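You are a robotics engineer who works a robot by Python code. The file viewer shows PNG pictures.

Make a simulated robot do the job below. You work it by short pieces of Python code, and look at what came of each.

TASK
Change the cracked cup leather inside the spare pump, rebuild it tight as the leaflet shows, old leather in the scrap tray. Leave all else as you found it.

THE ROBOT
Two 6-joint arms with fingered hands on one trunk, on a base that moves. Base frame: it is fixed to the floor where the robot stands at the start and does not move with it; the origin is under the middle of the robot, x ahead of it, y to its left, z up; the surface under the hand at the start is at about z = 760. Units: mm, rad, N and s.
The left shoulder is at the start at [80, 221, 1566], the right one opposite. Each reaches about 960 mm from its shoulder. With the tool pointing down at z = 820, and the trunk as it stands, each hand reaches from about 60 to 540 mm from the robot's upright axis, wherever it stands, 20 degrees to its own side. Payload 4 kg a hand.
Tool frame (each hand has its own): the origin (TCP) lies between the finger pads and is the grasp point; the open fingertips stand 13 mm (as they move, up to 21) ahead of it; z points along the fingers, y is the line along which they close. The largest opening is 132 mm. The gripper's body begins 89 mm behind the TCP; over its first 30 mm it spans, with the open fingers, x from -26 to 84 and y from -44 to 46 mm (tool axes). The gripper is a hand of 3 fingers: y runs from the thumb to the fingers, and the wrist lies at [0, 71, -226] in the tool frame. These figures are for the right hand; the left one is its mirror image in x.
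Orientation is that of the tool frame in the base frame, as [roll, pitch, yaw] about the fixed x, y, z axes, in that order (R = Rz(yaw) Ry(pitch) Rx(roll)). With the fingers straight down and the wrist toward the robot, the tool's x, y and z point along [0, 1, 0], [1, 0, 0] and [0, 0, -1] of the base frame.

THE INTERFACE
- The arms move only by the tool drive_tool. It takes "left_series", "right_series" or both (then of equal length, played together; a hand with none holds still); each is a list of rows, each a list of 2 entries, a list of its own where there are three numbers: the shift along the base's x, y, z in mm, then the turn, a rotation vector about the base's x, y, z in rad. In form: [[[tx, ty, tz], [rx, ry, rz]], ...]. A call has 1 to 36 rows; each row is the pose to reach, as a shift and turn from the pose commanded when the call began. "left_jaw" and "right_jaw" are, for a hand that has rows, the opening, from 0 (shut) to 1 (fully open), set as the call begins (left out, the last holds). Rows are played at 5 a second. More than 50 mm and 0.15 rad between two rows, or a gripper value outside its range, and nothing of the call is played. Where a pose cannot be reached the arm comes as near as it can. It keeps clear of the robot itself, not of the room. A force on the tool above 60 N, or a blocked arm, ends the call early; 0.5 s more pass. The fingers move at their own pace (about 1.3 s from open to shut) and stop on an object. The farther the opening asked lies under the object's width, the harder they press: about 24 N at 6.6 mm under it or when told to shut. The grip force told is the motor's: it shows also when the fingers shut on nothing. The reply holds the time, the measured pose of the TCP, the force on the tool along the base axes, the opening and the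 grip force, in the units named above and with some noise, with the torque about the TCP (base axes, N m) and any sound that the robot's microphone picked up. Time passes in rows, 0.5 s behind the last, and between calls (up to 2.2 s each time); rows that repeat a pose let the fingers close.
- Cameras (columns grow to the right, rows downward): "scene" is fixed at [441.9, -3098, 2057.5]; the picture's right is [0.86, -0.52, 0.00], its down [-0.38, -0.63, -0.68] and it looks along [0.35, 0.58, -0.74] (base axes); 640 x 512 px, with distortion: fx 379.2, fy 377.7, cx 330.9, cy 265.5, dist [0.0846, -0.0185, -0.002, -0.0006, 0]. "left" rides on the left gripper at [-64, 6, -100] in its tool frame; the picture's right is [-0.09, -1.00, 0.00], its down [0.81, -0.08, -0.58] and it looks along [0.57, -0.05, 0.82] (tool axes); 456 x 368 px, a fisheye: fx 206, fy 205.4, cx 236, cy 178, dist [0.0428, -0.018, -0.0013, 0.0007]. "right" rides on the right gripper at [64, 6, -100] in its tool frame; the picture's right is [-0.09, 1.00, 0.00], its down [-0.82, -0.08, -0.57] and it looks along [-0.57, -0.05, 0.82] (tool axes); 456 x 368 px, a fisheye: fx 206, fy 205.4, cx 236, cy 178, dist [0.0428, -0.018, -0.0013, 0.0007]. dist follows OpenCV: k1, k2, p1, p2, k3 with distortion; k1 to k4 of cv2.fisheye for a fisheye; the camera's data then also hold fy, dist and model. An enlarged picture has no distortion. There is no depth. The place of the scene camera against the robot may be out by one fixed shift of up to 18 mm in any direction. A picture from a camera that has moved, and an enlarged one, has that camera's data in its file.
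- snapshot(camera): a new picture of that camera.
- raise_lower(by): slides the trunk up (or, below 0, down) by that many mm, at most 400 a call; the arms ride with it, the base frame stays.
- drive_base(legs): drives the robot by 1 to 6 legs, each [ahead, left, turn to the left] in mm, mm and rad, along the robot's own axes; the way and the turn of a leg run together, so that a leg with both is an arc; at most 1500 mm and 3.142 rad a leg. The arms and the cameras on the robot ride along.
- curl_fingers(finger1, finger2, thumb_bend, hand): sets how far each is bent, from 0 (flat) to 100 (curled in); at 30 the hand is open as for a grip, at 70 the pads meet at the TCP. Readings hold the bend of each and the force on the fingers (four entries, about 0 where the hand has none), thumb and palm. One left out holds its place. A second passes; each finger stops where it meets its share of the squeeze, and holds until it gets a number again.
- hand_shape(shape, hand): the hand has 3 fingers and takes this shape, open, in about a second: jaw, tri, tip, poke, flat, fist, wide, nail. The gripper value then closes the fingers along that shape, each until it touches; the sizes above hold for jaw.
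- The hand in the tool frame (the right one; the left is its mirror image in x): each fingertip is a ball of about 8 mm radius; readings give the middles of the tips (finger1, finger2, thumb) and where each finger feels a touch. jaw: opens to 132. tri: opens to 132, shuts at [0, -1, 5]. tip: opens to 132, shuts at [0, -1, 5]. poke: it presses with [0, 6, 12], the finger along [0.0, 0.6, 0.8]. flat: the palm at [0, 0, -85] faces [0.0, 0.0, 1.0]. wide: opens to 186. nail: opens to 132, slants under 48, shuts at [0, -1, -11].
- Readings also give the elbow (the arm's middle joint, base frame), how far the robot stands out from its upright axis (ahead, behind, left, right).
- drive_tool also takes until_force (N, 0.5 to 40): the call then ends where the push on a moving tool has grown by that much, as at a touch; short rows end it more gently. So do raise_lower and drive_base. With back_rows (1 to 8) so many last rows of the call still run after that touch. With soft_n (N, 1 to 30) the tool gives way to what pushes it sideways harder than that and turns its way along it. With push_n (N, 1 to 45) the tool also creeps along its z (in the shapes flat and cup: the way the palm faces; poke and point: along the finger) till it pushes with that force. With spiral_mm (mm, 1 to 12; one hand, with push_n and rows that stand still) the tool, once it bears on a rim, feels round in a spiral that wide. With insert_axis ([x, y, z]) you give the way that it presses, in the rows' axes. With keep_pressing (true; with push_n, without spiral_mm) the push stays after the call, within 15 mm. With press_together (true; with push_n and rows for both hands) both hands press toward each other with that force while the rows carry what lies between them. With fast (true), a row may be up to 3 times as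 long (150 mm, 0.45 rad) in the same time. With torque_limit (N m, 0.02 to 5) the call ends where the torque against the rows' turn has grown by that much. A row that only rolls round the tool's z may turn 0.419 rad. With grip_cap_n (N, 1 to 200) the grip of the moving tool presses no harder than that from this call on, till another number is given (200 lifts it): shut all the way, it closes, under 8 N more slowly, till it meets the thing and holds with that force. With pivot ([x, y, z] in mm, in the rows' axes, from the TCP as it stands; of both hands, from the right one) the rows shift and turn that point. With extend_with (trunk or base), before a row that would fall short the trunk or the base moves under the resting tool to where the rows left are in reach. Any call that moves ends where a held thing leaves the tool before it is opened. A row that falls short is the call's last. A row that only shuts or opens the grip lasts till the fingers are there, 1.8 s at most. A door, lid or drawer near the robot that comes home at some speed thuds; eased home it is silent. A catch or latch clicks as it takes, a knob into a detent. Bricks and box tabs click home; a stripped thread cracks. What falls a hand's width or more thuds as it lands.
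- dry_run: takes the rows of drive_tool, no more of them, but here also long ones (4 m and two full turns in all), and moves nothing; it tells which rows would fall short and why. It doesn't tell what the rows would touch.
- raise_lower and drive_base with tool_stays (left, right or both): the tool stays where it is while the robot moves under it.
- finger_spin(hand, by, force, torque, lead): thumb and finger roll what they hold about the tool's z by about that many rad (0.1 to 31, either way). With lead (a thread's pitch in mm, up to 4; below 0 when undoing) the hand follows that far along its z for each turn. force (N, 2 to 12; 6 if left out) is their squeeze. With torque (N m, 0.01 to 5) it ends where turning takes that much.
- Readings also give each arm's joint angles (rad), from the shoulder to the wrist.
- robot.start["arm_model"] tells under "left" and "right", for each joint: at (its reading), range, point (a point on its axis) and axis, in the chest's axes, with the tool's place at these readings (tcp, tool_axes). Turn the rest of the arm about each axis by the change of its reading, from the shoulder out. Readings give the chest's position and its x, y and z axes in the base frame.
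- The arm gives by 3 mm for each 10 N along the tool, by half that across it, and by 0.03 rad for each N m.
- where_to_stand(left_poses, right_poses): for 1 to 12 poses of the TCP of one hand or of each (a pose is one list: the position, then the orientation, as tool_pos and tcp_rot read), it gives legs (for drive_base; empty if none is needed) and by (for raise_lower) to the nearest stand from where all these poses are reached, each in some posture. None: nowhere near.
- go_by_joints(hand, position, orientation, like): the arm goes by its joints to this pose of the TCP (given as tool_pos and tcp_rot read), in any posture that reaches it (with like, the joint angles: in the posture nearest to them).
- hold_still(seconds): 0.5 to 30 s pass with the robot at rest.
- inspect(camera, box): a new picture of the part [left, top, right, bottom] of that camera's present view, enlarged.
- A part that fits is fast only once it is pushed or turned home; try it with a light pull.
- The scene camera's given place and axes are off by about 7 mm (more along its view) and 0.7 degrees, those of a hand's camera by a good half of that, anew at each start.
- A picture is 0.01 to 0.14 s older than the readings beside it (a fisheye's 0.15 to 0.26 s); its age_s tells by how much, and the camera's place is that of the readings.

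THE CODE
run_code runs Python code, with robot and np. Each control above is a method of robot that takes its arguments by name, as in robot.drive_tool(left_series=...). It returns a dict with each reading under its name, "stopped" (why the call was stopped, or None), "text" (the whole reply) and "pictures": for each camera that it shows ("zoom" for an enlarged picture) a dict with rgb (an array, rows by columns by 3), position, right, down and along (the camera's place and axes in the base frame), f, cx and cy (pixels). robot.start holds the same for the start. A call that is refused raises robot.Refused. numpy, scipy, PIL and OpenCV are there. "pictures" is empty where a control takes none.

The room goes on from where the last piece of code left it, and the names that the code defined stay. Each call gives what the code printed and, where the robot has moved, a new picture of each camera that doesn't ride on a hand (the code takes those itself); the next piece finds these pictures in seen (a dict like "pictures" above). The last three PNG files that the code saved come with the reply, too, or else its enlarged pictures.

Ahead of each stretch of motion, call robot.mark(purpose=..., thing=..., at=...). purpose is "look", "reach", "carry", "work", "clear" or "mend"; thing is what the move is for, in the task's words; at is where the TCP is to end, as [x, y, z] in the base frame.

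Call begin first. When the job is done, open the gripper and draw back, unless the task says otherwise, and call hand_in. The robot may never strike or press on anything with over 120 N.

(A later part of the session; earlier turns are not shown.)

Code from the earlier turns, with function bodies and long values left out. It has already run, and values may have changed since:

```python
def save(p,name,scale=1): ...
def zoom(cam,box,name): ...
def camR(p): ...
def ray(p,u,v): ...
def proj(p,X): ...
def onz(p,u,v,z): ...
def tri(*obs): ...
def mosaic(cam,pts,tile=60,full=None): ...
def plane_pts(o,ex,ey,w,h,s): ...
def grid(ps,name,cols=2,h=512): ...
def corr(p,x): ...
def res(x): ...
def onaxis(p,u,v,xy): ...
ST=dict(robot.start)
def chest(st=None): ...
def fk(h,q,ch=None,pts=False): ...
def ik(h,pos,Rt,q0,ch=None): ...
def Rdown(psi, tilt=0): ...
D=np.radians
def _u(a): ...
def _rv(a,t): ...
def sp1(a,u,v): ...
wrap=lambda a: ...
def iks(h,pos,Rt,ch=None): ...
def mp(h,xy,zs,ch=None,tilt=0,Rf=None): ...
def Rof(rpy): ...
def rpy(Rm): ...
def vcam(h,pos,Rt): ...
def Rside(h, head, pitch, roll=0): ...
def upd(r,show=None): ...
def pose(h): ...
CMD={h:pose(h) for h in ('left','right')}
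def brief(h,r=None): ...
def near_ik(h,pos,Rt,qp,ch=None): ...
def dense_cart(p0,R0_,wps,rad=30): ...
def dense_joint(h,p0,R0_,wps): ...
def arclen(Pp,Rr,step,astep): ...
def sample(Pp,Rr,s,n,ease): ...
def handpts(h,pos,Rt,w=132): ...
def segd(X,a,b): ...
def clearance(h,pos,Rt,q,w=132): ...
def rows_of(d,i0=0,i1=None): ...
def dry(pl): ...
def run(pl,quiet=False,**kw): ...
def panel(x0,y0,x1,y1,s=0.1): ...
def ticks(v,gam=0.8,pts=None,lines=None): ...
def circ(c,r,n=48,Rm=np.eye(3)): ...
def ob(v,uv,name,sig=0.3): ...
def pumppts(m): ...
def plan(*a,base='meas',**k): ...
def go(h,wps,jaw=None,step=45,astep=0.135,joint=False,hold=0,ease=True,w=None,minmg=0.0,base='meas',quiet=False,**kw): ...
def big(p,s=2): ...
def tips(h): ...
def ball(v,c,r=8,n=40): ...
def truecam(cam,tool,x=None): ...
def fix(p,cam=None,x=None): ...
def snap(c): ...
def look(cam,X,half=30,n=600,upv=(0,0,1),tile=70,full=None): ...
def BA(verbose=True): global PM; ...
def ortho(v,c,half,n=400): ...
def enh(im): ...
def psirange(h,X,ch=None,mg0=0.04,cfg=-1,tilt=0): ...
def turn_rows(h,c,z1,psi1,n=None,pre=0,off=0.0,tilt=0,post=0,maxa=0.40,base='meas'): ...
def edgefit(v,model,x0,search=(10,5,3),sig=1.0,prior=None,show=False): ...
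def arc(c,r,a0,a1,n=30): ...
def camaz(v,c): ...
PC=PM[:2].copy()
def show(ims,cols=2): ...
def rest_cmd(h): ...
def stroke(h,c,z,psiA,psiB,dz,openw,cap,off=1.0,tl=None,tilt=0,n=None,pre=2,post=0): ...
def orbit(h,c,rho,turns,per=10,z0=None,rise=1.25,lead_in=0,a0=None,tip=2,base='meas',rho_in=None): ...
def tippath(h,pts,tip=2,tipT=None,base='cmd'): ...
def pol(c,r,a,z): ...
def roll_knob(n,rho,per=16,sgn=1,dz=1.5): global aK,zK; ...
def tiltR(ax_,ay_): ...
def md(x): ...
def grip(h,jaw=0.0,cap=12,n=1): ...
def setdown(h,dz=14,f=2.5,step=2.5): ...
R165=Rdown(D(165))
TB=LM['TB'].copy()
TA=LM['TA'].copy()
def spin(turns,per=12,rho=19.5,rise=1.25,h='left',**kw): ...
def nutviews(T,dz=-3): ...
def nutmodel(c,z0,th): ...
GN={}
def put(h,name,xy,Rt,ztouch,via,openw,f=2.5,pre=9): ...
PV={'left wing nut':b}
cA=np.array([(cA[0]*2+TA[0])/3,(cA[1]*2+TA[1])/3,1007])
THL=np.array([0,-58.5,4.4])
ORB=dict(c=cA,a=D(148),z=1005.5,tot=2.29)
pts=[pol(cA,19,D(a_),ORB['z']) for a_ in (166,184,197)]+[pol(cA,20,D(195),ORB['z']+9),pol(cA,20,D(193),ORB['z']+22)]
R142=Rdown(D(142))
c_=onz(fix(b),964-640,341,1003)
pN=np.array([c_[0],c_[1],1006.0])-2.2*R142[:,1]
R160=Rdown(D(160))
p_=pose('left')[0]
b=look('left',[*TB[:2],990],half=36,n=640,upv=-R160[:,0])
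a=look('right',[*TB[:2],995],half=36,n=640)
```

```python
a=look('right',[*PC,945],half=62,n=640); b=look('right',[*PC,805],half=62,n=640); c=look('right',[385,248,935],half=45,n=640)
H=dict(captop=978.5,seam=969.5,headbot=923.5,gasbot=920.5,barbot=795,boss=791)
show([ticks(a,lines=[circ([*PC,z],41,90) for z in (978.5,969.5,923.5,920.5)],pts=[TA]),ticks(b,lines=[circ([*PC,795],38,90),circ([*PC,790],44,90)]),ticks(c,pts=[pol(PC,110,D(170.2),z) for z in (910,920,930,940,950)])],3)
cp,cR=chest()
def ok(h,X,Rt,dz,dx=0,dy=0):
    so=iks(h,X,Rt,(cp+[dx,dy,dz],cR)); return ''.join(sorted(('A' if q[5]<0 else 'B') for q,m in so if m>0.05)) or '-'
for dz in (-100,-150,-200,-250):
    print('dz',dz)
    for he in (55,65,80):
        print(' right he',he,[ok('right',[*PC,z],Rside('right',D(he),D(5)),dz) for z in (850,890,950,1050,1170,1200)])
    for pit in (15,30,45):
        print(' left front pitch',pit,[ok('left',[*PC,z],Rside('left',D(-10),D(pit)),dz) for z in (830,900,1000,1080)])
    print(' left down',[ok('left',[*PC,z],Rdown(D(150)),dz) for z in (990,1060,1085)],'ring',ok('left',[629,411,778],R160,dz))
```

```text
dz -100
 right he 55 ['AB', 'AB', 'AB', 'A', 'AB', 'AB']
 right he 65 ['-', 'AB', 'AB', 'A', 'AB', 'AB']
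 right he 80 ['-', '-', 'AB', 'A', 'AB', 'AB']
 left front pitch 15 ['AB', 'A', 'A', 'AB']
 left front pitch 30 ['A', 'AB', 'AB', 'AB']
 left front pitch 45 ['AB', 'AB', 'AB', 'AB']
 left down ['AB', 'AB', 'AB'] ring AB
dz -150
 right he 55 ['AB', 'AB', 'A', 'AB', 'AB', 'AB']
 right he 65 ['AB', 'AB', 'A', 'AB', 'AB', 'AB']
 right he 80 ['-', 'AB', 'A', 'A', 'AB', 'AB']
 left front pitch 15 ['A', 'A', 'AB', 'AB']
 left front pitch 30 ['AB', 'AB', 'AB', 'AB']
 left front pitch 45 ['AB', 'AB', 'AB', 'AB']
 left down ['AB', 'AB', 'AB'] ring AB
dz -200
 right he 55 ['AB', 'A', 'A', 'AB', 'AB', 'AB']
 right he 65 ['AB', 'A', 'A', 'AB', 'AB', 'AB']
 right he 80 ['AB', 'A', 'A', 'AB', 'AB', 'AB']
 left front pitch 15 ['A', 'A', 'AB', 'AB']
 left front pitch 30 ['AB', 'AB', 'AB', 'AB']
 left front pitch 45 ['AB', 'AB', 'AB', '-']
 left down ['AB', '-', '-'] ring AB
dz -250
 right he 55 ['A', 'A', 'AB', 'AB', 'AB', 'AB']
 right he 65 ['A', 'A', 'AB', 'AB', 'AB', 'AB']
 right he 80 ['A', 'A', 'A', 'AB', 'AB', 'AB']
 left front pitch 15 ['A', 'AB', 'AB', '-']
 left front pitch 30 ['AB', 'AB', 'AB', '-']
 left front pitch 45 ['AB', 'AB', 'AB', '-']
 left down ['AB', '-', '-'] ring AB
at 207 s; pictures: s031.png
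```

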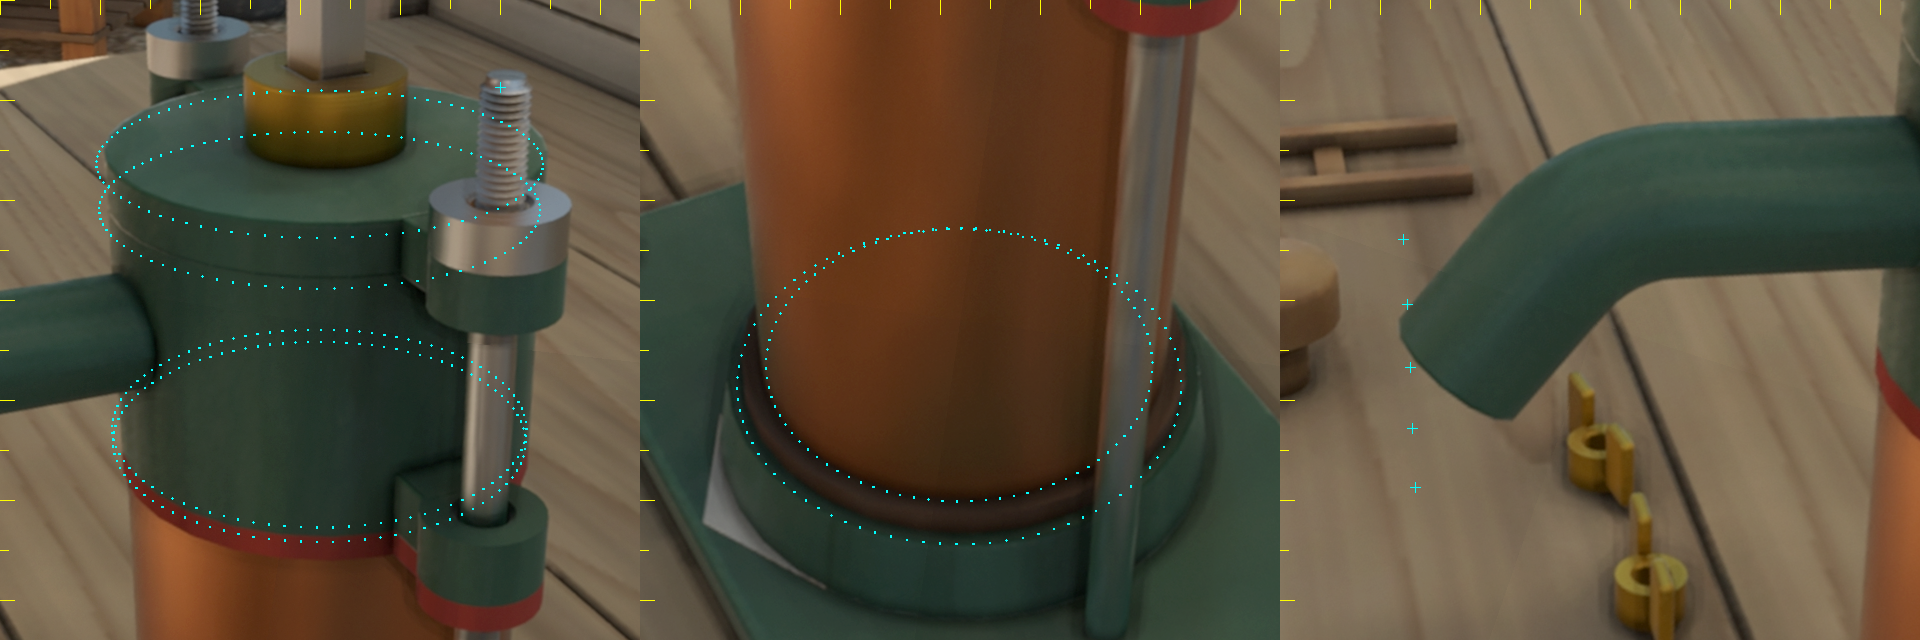

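```python
R150=Rdown(D(150))
robot.mark(purpose='reach',thing='pump cap with its spacers',at=[*PC,981])
r=go('left',[([478,280,1072],Rdown(D(157)),14),([*PC,1072],R150,16),([*(PC-0.8*R150[:2,1]),1010],R150)],jaw=0.76,step=25,hold=2,w=60)
b=look('left',[*PC,979],half=70,n=700,upv=-R150[:,0],tile=100)
az=camaz(b,PC); x,e_=edgefit(b,lambda x:[arc([x[0],x[1],979],x[2],az+D(-60),az+D(60)),arc([x[0],x[1],979],x[2],az+D(110),az+D(150)),arc([x[0],x[1],979],x[2],az+D(-150),az+D(-80))],[*PC,41]); print(x,e_)
a=look('right',[*PC,990],half=70,n=700)
show([ticks(a,pts=[TA,TB]),ticks(b,lines=[circ([x[0],x[1],979],x[2],90)]+[ball(b,t) for t in tips('left')],pts=[TA,TB])])
```

```text
left rows 10 min margin 0.46@2 max dq 0.07 q [ 0.15 -0.12  0.    1.94  0.43 -1.26  2.46] {'pump': 10, 'rod': 21, 'rodA': 32, 'rodB': 15, 'spout': 21}
left t 209.1 pos [ 465.6  233.4 1011.3] rpy [ 179.6   -0.1 -119.6] F [-0.3, 0.9, -0.8] T [0.01, 0.04, -0.02] w 100.3 gf 0.1 ff [0.1, 0.0, 0.1, 0.1, 0.0, 0.1] | stopped: None
   ["left joints allow a turn about the tool's z of: [1.222, -0.349]"]
[467.16 234.83  40.98] 0.237518439458409
at 209 s; pictures: scene, s032.png
```

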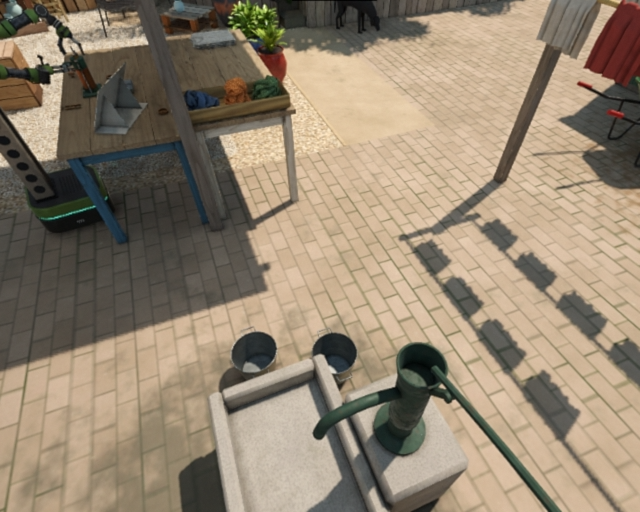

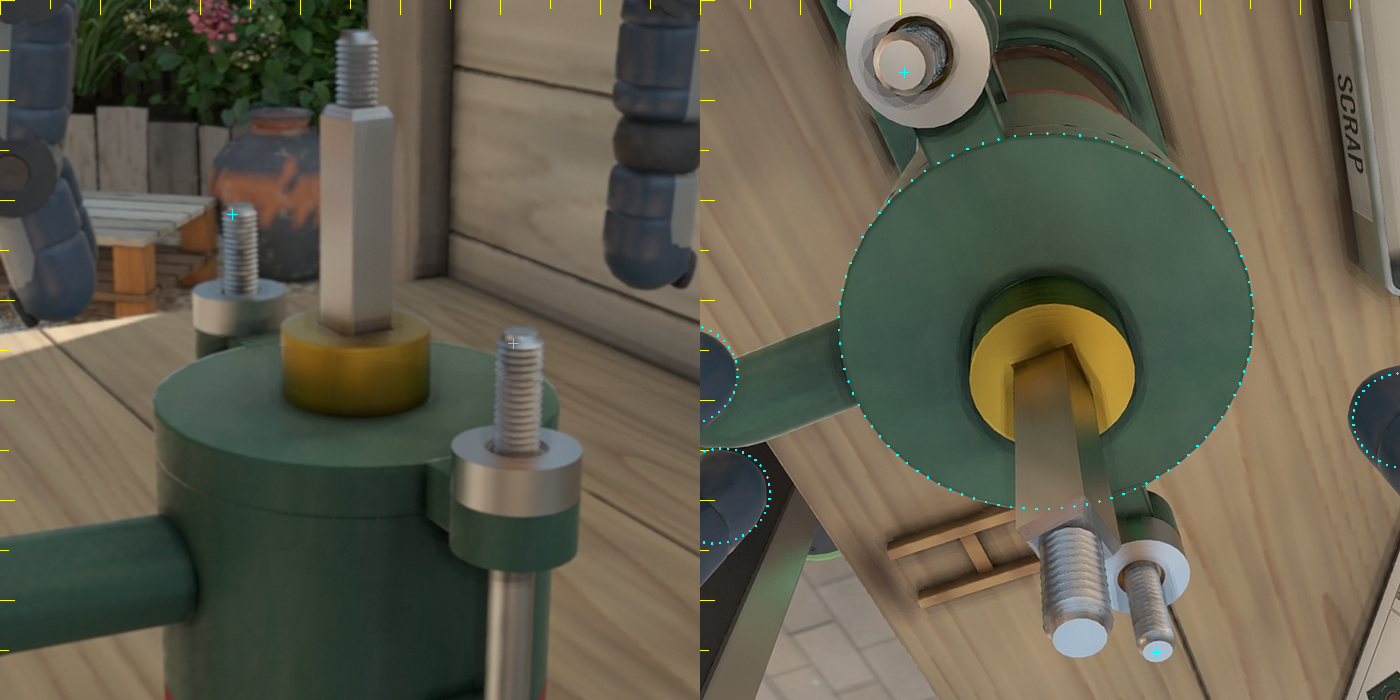

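```python
pc=np.array([467.1,234.5,980.0])-0.7*R150[:,1]
r=go('left',[(pc,R150)],step=12,hold=1)
r=grip('left',cap=24)
a=look('right',[*PC,980],half=70,n=900,tile=100)
show([ticks(a,pts=[TA,TB],lines=[ball(a,t) for t in tips('left')])],1)
```

```text
left rows 5 min margin 0.54@0 max dq 0.03 q [ 0.15 -0.13  0.    1.85  0.45 -1.19  2.41] {'pump': 6, 'rod': -1, 'rodA': 39, 'rodB': 27, 'spout': -6}
left t 210.5 pos [469.2 233.6 981.5] rpy [-180.    -0.2 -120.2] F [0.3, -0.1, 1.3] T [0.0, 0.0, -0.01] w 100.3 gf 0.1 ff [0.0, 0.0, 0.1, 0.1, 0.0, 0.0] | stopped: None
   ["left joints allow a turn about the tool's z of: [1.222, -0.349]"]
left t 212.1 pos [470.2 233.5 983.6] rpy [-179.8   -0.1 -119.3] F [1.6, 0.1, 4.7] T [-0.11, -0.13, 0.04] w 66.6 gf 23.9 ff [9.0, 9.3, 0.0, 0.0, 20.4, 0.1] | stopped: None
   ["left joints allow a turn about the tool's z of: [1.222, -0.349]"]
   tips [[-12.4, 43.6, 5.6], [11.8, 43.6, 5.6], [0.2, -39.9, 3.5]]
at 212 s; pictures: scene, s033.png
```

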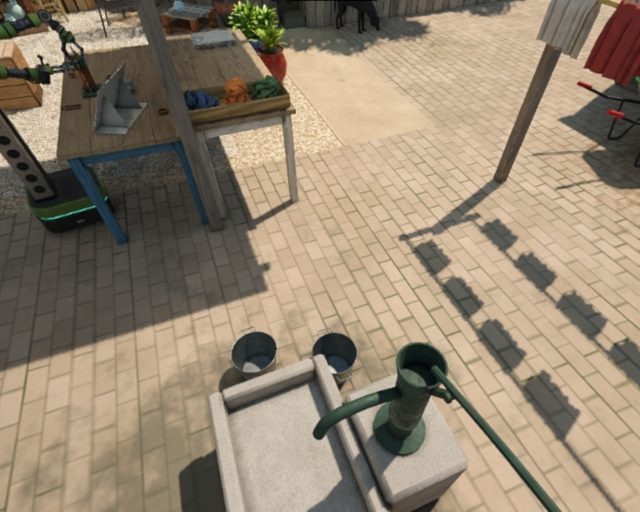

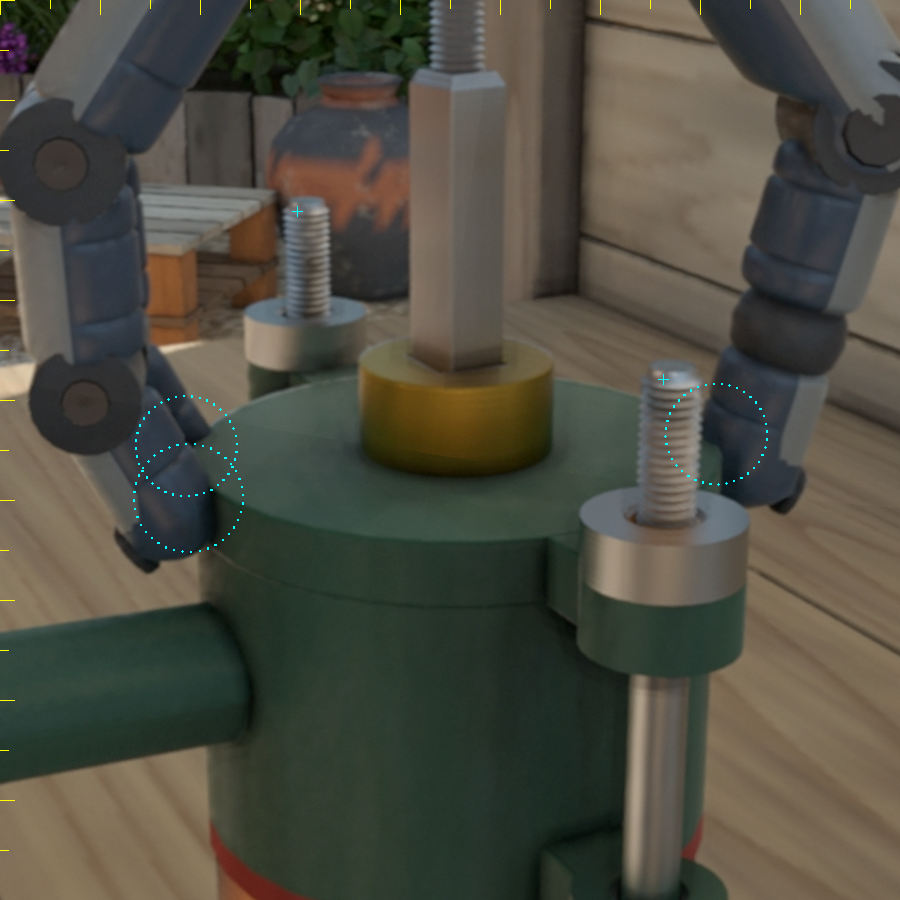

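```python
robot.mark(purpose='carry',thing='pump cap with its spacers, to the wooden ring',at=[629,411,785])
GN['cap']=pose('left')
def rel(h,steps,**kw):
    r=upd(robot.drive_tool(**{h+'_series':[[[float(x) for x in s[:3]],[float(x) for x in (s[3:6] if len(s)>3 else (0,0,0))]] for s in steps]},**kw)); brief(h,r); CMD[h]=pose(h)
    m=[l for l in r['text'].split('\n') if l.startswith(h+'_mean')]
    if m: print('  ',m)
    return r
r=rel('left',[(0,0,z) for z in (3,6,10,14,18,18,18)],until_force=20)
a=look('right',[*PC,985],half=70,n=900,tile=100); b=look('left',[*PC,995],half=75,n=900,upv=-R150[:,0],tile=100)
show([ticks(a,pts=[TA,TB]),ticks(b)])
```

```text
left t 213.0 pos [470.3 234.  991.7] rpy [-179.3    0.1 -119.3] F [-2.5, -0.9, 8.3] T [0.06, 0.19, 0.02] w 31.2 gf 23.9 ff [8.9, 11.6, 0.0, 0.0, 13.8, 0.0] | stopped: stopped in row 2 (left hand): the force on the tool passed its limit at 91 N (the readings are from after the stop); the commanded pose is now the measured one
   ["left joints allow a turn about the tool's z of: [1.222, -0.349]", 'stops so far: 1, the hardest at 91 N', 'stopped in row 2 (left hand): the force on the tool passed its limit at 91 N (the readings are from after the stop); the commanded pose is now the measured one']
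at 213 s; hardest force stop 91 N; pictures: scene, s034.png
```

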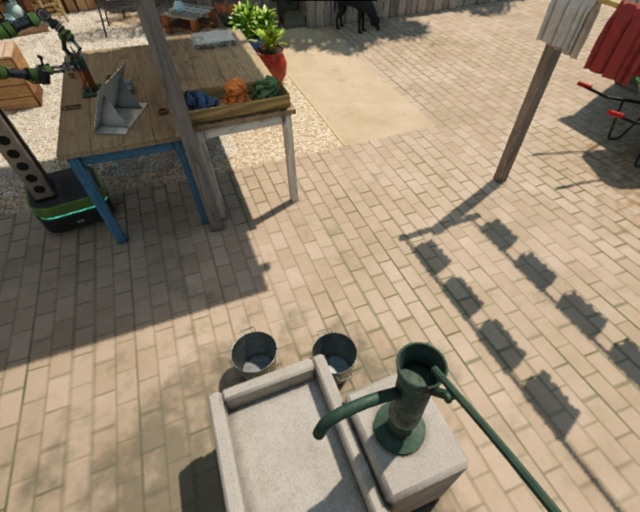

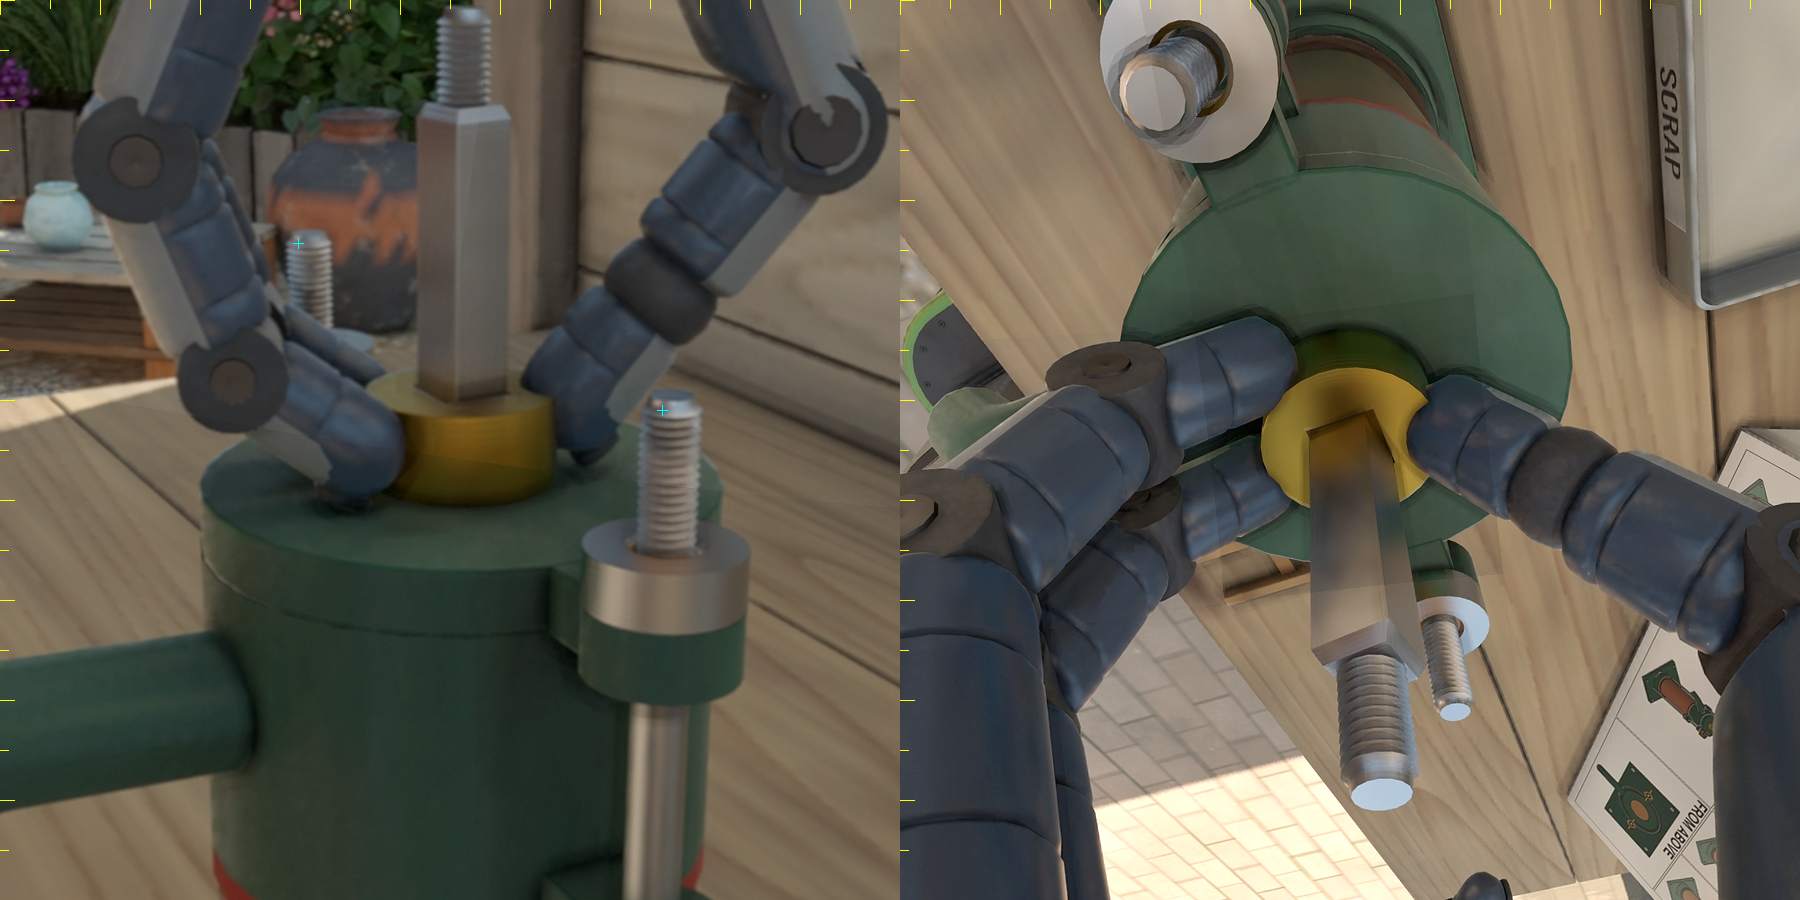

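```python
robot.mark(purpose='mend',thing='grip on the pump cap',at=list(pose('left')[0]))
r=rel('left',[(0,0,0.8)]*4,left_jaw=21.5/132,grip_cap_n=18); print(ST['left_fingertips'],tips('left'))
a=look('right',[*PC,988],half=40,n=900,tile=100); b=look('left',[*PC,990],half=40,n=900,upv=-R150[:,0],tile=100)
show([ticks(a,lines=[ball(a,t) for t in tips('left')]),ticks(b,lines=[ball(b,t) for t in tips('left')])])
```

```text
left t 215.3 pos [470.  234.4 993.2] rpy [-178.9    0.  -119.2] F [-1.1, -1.2, 5.7] T [0.02, 0.12, 0.03] w 26.7 gf 18.1 ff [7.3, 11.8, 0.1, 0.0, 14.0, 0.0] | stopped: None
   ["left joints allow a turn about the tool's z of: [1.222, -0.349]", 'stops so far: 1, the hardest at 91 N']
   ['left_mean force: [-1.31, -0.87, 6.11]']
[[-12.1, 17.7, 4.1], [12.0, 20.6, 3.7], [0.9, -14.9, 1.1]] [[460.52 253.55 988.75]
 [446.23 233.93 989.1 ]
 [482.59 226.34 992.39]]
at 215 s; pictures: scene, s035.png
```

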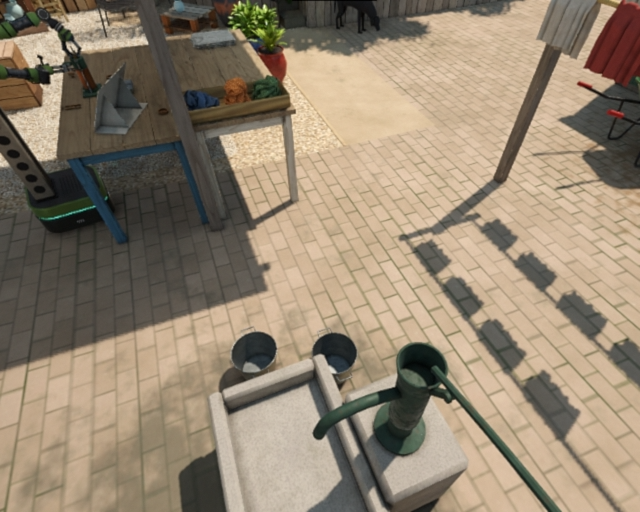

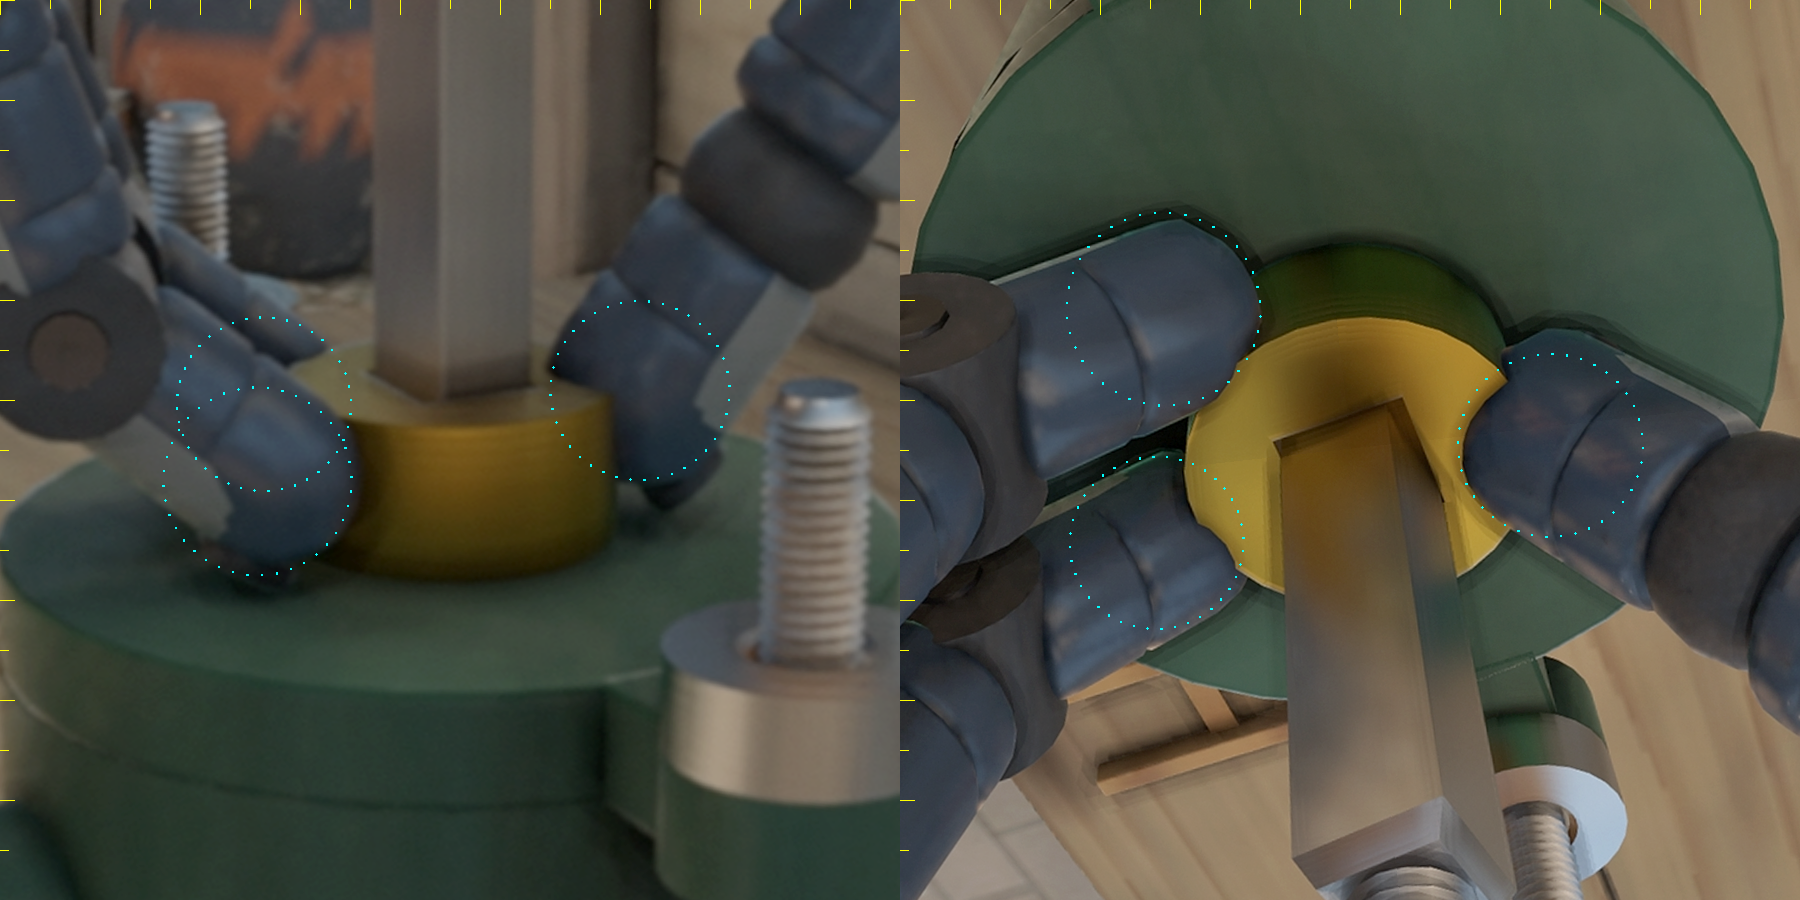

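```python
r=rel('left',[(0,0,1),(0,0,3),(0,0,3),(0,0,3),(0,0,3)],left_jaw=0.74,grip_cap_n=200)
Rc=Rdown(D(150),D(1.2)); pc=np.array([467.1,234.3,976.5])-0.7*R150[:,1]
r=go('left',[(pc,Rc)],step=8,hold=1)
r=grip('left',jaw=72/132,cap=16); print(tips('left'))
a=look('right',[*PC,978],half=62,n=950,tile=100); b=look('left',[*PC,979],half=70,n=950,upv=-R150[:,0],tile=100)
show([ticks(a,pts=[TA,TB],lines=[ball(a,t) for t in tips('left')]),ticks(b,lines=[ball(b,t) for t in tips('left')])])
```

```text
left t 216.9 pos [469.6 233.7 992.2] rpy [-178.9   -0.1 -119.2] F [0.8, -0.7, -0.1] T [0.03, -0.01, 0.0] w 99.3 gf 0.1 ff [0.1, 0.0, 0.1, 0.0, 0.0, 0.0] | stopped: None
   ["left joints allow a turn about the tool's z of: [1.222, -0.349]", 'stops so far: 1, the hardest at 91 N']
   ['left_mean force: [0.2, -0.13, 1.59]']
left rows 3 min margin 0.57@0 max dq 0.04 q [ 0.14 -0.12  0.    1.84  0.43 -1.19  2.43] {'pump': 5, 'rod': -4, 'rodA': 40, 'rodB': 25, 'spout': -8}
left t 217.8 pos [468.8 234.5 977.8] rpy [ 178.9   -0.1 -120. ] F [0.0, -0.3, -1.2] T [-0.03, 0.02, 0.01] w 97.8 gf 0.0 ff [0.0, 0.1, 0.0, 0.0, 0.1, 0.1] | stopped: None
   ["left joints allow a turn about the tool's z of: [1.222, -0.349]", 'stops so far: 1, the hardest at 91 N']
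left t 219.1 pos [469.8 235.1 978.7] rpy [ 178.9    0.1 -120.1] F [1.4, 2.3, 3.6] T [0.0, -0.01, 0.08] w 72.6 gf 1.4 ff [0.3, 0.2, 0.0, 0.0, 0.3, 0.0] | stopped: None
   ["left joints allow a turn about the tool's z of: [1.222, -0.349]", 'stops so far: 1, the hardest at 91 N']
   tips [[-11.7, 44.9, 4.7], [12.6, 45.5, 4.5], [-0.1, -46.0, 4.4]]
[[436.75 267.78 974.86]
 [424.05 247.06 975.02]
 [509.58 212.18 973.45]]
at 219 s; pictures: scene, s036.png
```

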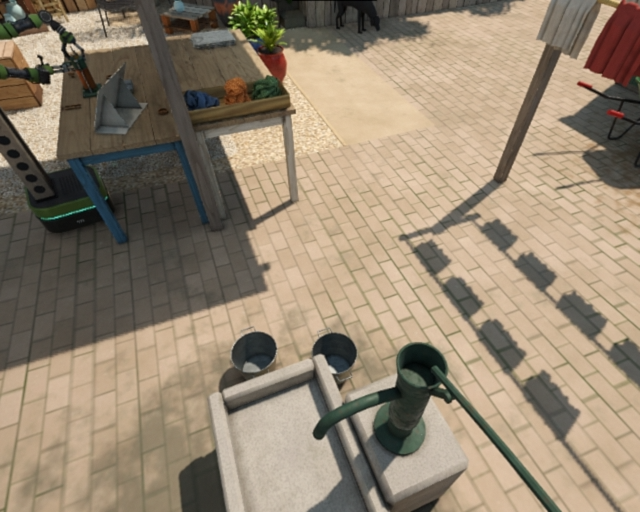

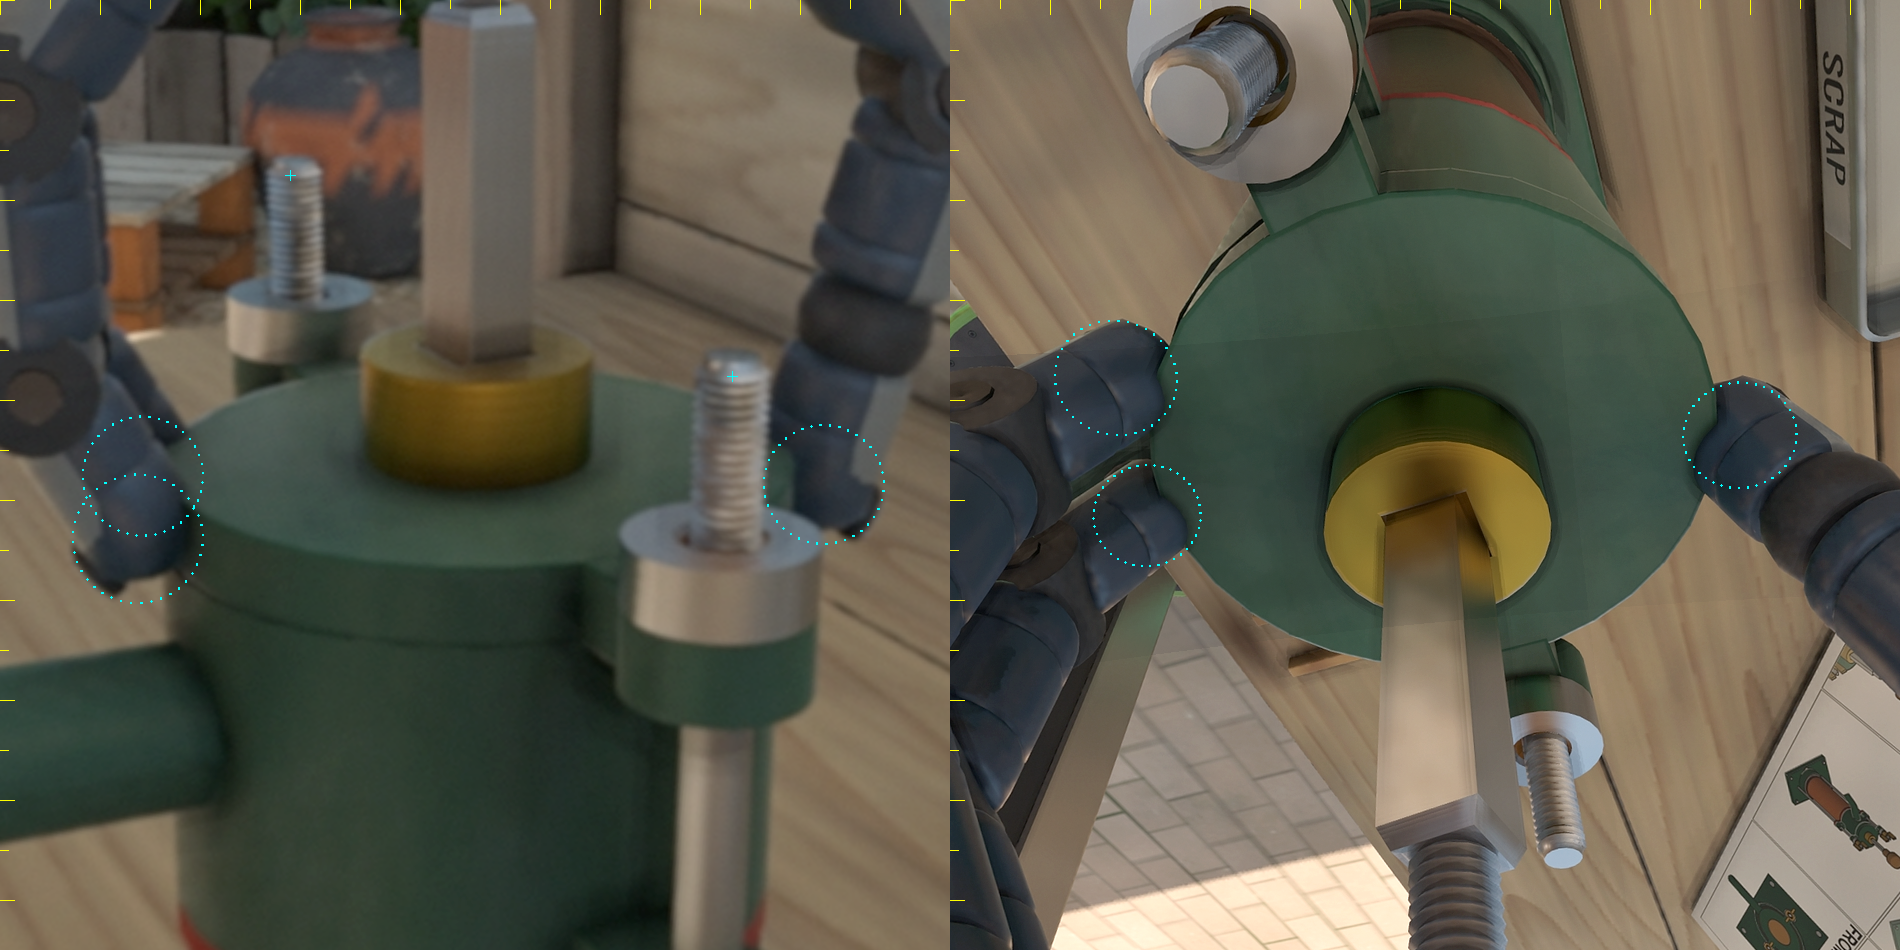

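```python
r=rel('left',[(0,0,0)]*4,left_jaw=67.5/132,grip_cap_n=16); print(ST['left_fingertips'],tips('left')); print([l for l in r['text'].split('\n') if 'touch' in l or 'feel' in l])
a=look('right',[*PC,978],half=62,n=950,tile=100); b=look('left',[*PC,979],half=70,n=950,upv=-R150[:,0],tile=100)
show([ticks(a,pts=[TA,TB],lines=[ball(a,t) for t in tips('left')]),ticks(b,lines=[ball(b,t) for t in tips('left')])])
```

```text
left t 220.7 pos [470.1 235.8 980.8] rpy [ 179.     0.2 -119.5] F [1.7, 2.9, 7.6] T [0.02, -0.16, 0.4] w 69.7 gf 7.7 ff [0.7, 1.2, 0.1, 0.0, 3.2, 0.0] | stopped: None
   ["left joints allow a turn about the tool's z of: [1.222, -0.349]", 'stops so far: 1, the hardest at 91 N']
   ['left_mean force: [1.0, 3.03, 8.38]']
[[-12.1, 44.5, 5.2], [12.5, 44.4, 4.9], [0.3, -44.5, 4.0]] [[437.27 268.31 976.43]
 [425.24 246.85 976.63]
 [508.62 213.67 976.02]]
['left_touch: [[-9.9, 38.8, 4.4], [11.1, 40.6, 5.6], [0.9, -39.3, 3.3]]']
at 221 s; pictures: scene, s037.png
```

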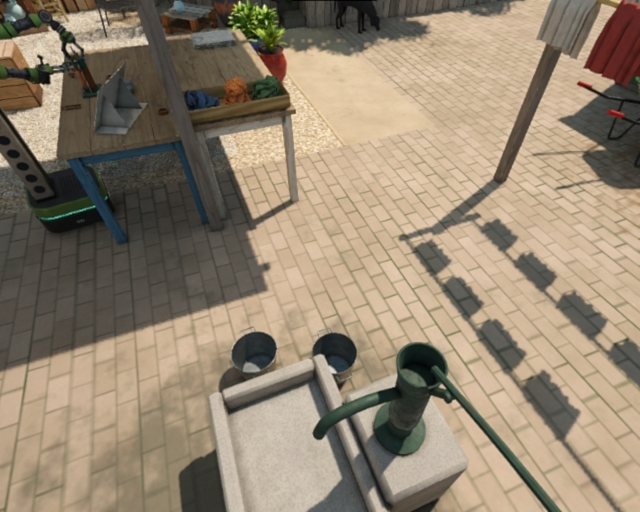

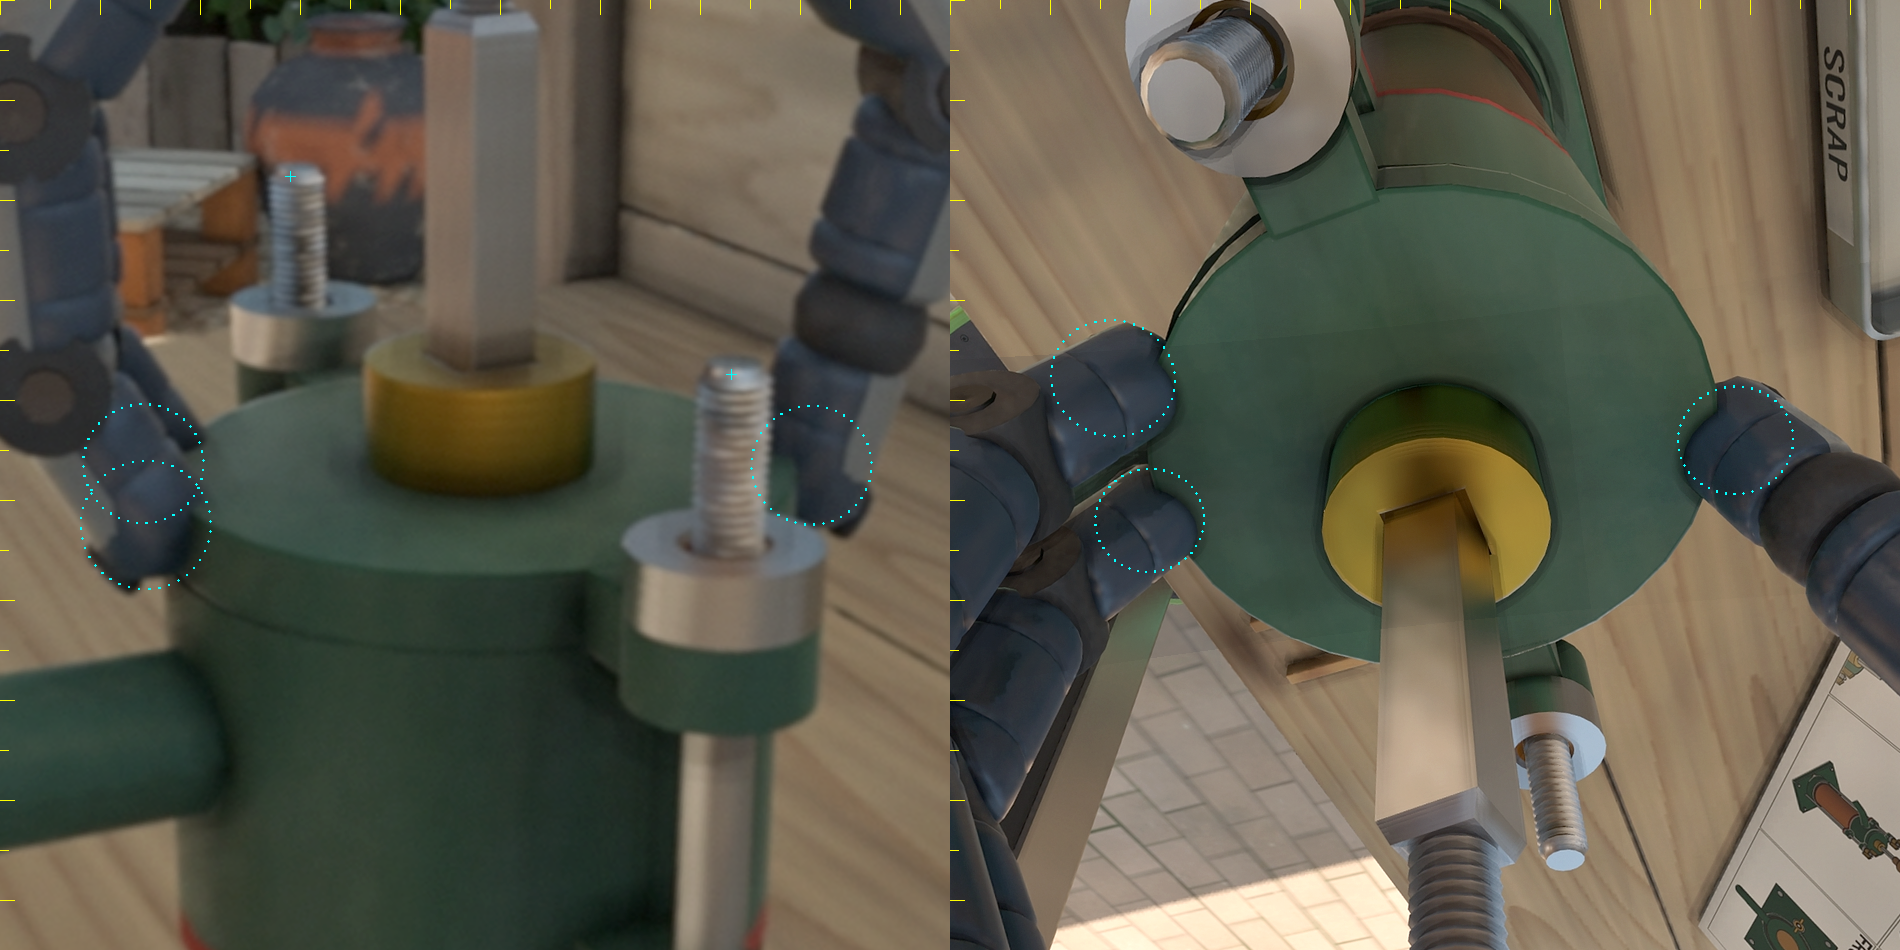

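```python
brief('right')
r=rel('left',[(0,0,0),(0,0,6),(0,0,16),(0,0,26)],left_jaw=86/132,grip_cap_n=200)
Rc=Rdown(D(150),D(3)); pc=np.array([467.3,234.2,994.3])-1.5*R150[:,1]
r=go('left',[(pc+[0,0,9],Rc,0),(pc+[0,0,8],Rc,0),(pc,Rc)],jaw=40/132,step=2.5,hold=1,ease=False)
r=grip('left',jaw=15.5/132,cap=13,n=3); print(tips('left'),[l for l in r['text'].split('\n') if 'touch' in l or 'mean' in l])
a=look('right',[*PC,988],half=40,n=900,tile=100); b=look('left',[*PC,990],half=40,n=900,upv=-R150[:,0],tile=100)
show([ticks(a,lines=[ball(a,t) for t in tips('left')]),ticks(b,lines=[ball(b,t) for t in tips('left')])])
```

```text
right t 220.7 pos [350.3  85.3 998. ] rpy [-177.6  -82.    45.3] F [0.9, -0.6, -0.3] T [-0.01, -0.02, 0.02] w 132.1 gf 0.0 ff [0.1, 0.1, 0.0, 0.0, 0.0, 0.0] | stopped: None
left t 223.6 pos [ 468.9  235.4 1003.8] rpy [ 178.8    0.1 -120.1] F [-0.3, 0.7, -0.5] T [-0.01, -0.01, 0.01] w 86.3 gf 0.1 ff [0.0, 0.1, 0.1, 0.0, 0.0, 0.1] | stopped: None
   ["left joints allow a turn about the tool's z of: [1.222, -0.349]", 'stops so far: 1, the hardest at 91 N']
left rows 6 min margin 0.52@0 max dq 0.03 q [ 0.13 -0.1   0.    1.88  0.39 -1.27  2.47] {'pump': -8, 'rod': 12, 'rodA': 29, 'rodB': 14, 'spout': 6}
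left t 225.2 pos [467.4 232.1 995.5] rpy [ 177.     0.1 -120.1] F [0.9, -0.6, 0.5] T [0.01, -0.01, -0.02] w 39.9 gf 0.0 ff [0.0, 0.0, 0.1, 0.0, 0.8, 0.0] | stopped: None
   ["left joints allow a turn about the tool's z of: [1.222, -0.349]", 'stops so far: 1, the hardest at 91 N']
left t 226.4 pos [468.7 231.9 995. ] rpy [ 177.     0.1 -120.1] F [0.8, -0.7, 0.0] T [0.0, 0.03, -0.02] w 26.2 gf 12.8 ff [4.9, 4.2, 0.0, 0.0, 10.0, 0.0] | stopped: None
   ["left joints allow a turn about the tool's z of: [1.222, -0.349]", 'stops so far: 1, the hardest at 91 N']
   tips [[-12.0, 19.6, 4.4], [11.9, 19.0, 4.2], [-0.7, -19.2, 3.5]]
[[457.59 252.22 991.66]
 [446.13 231.23 991.78]
 [485.49 222.99 990.5 ]] ['left_mean force: [0.41, -0.09, 0.22]', 'left_touch: [[-7.3, 14.8, 3.7], [7.5, 13.6, 4.3], [-0.4, -12.7, 2.6]]', 'right_mean force: [0.09, 0.17, -0.13]']
at 226 s; pictures: scene, s038.png
```

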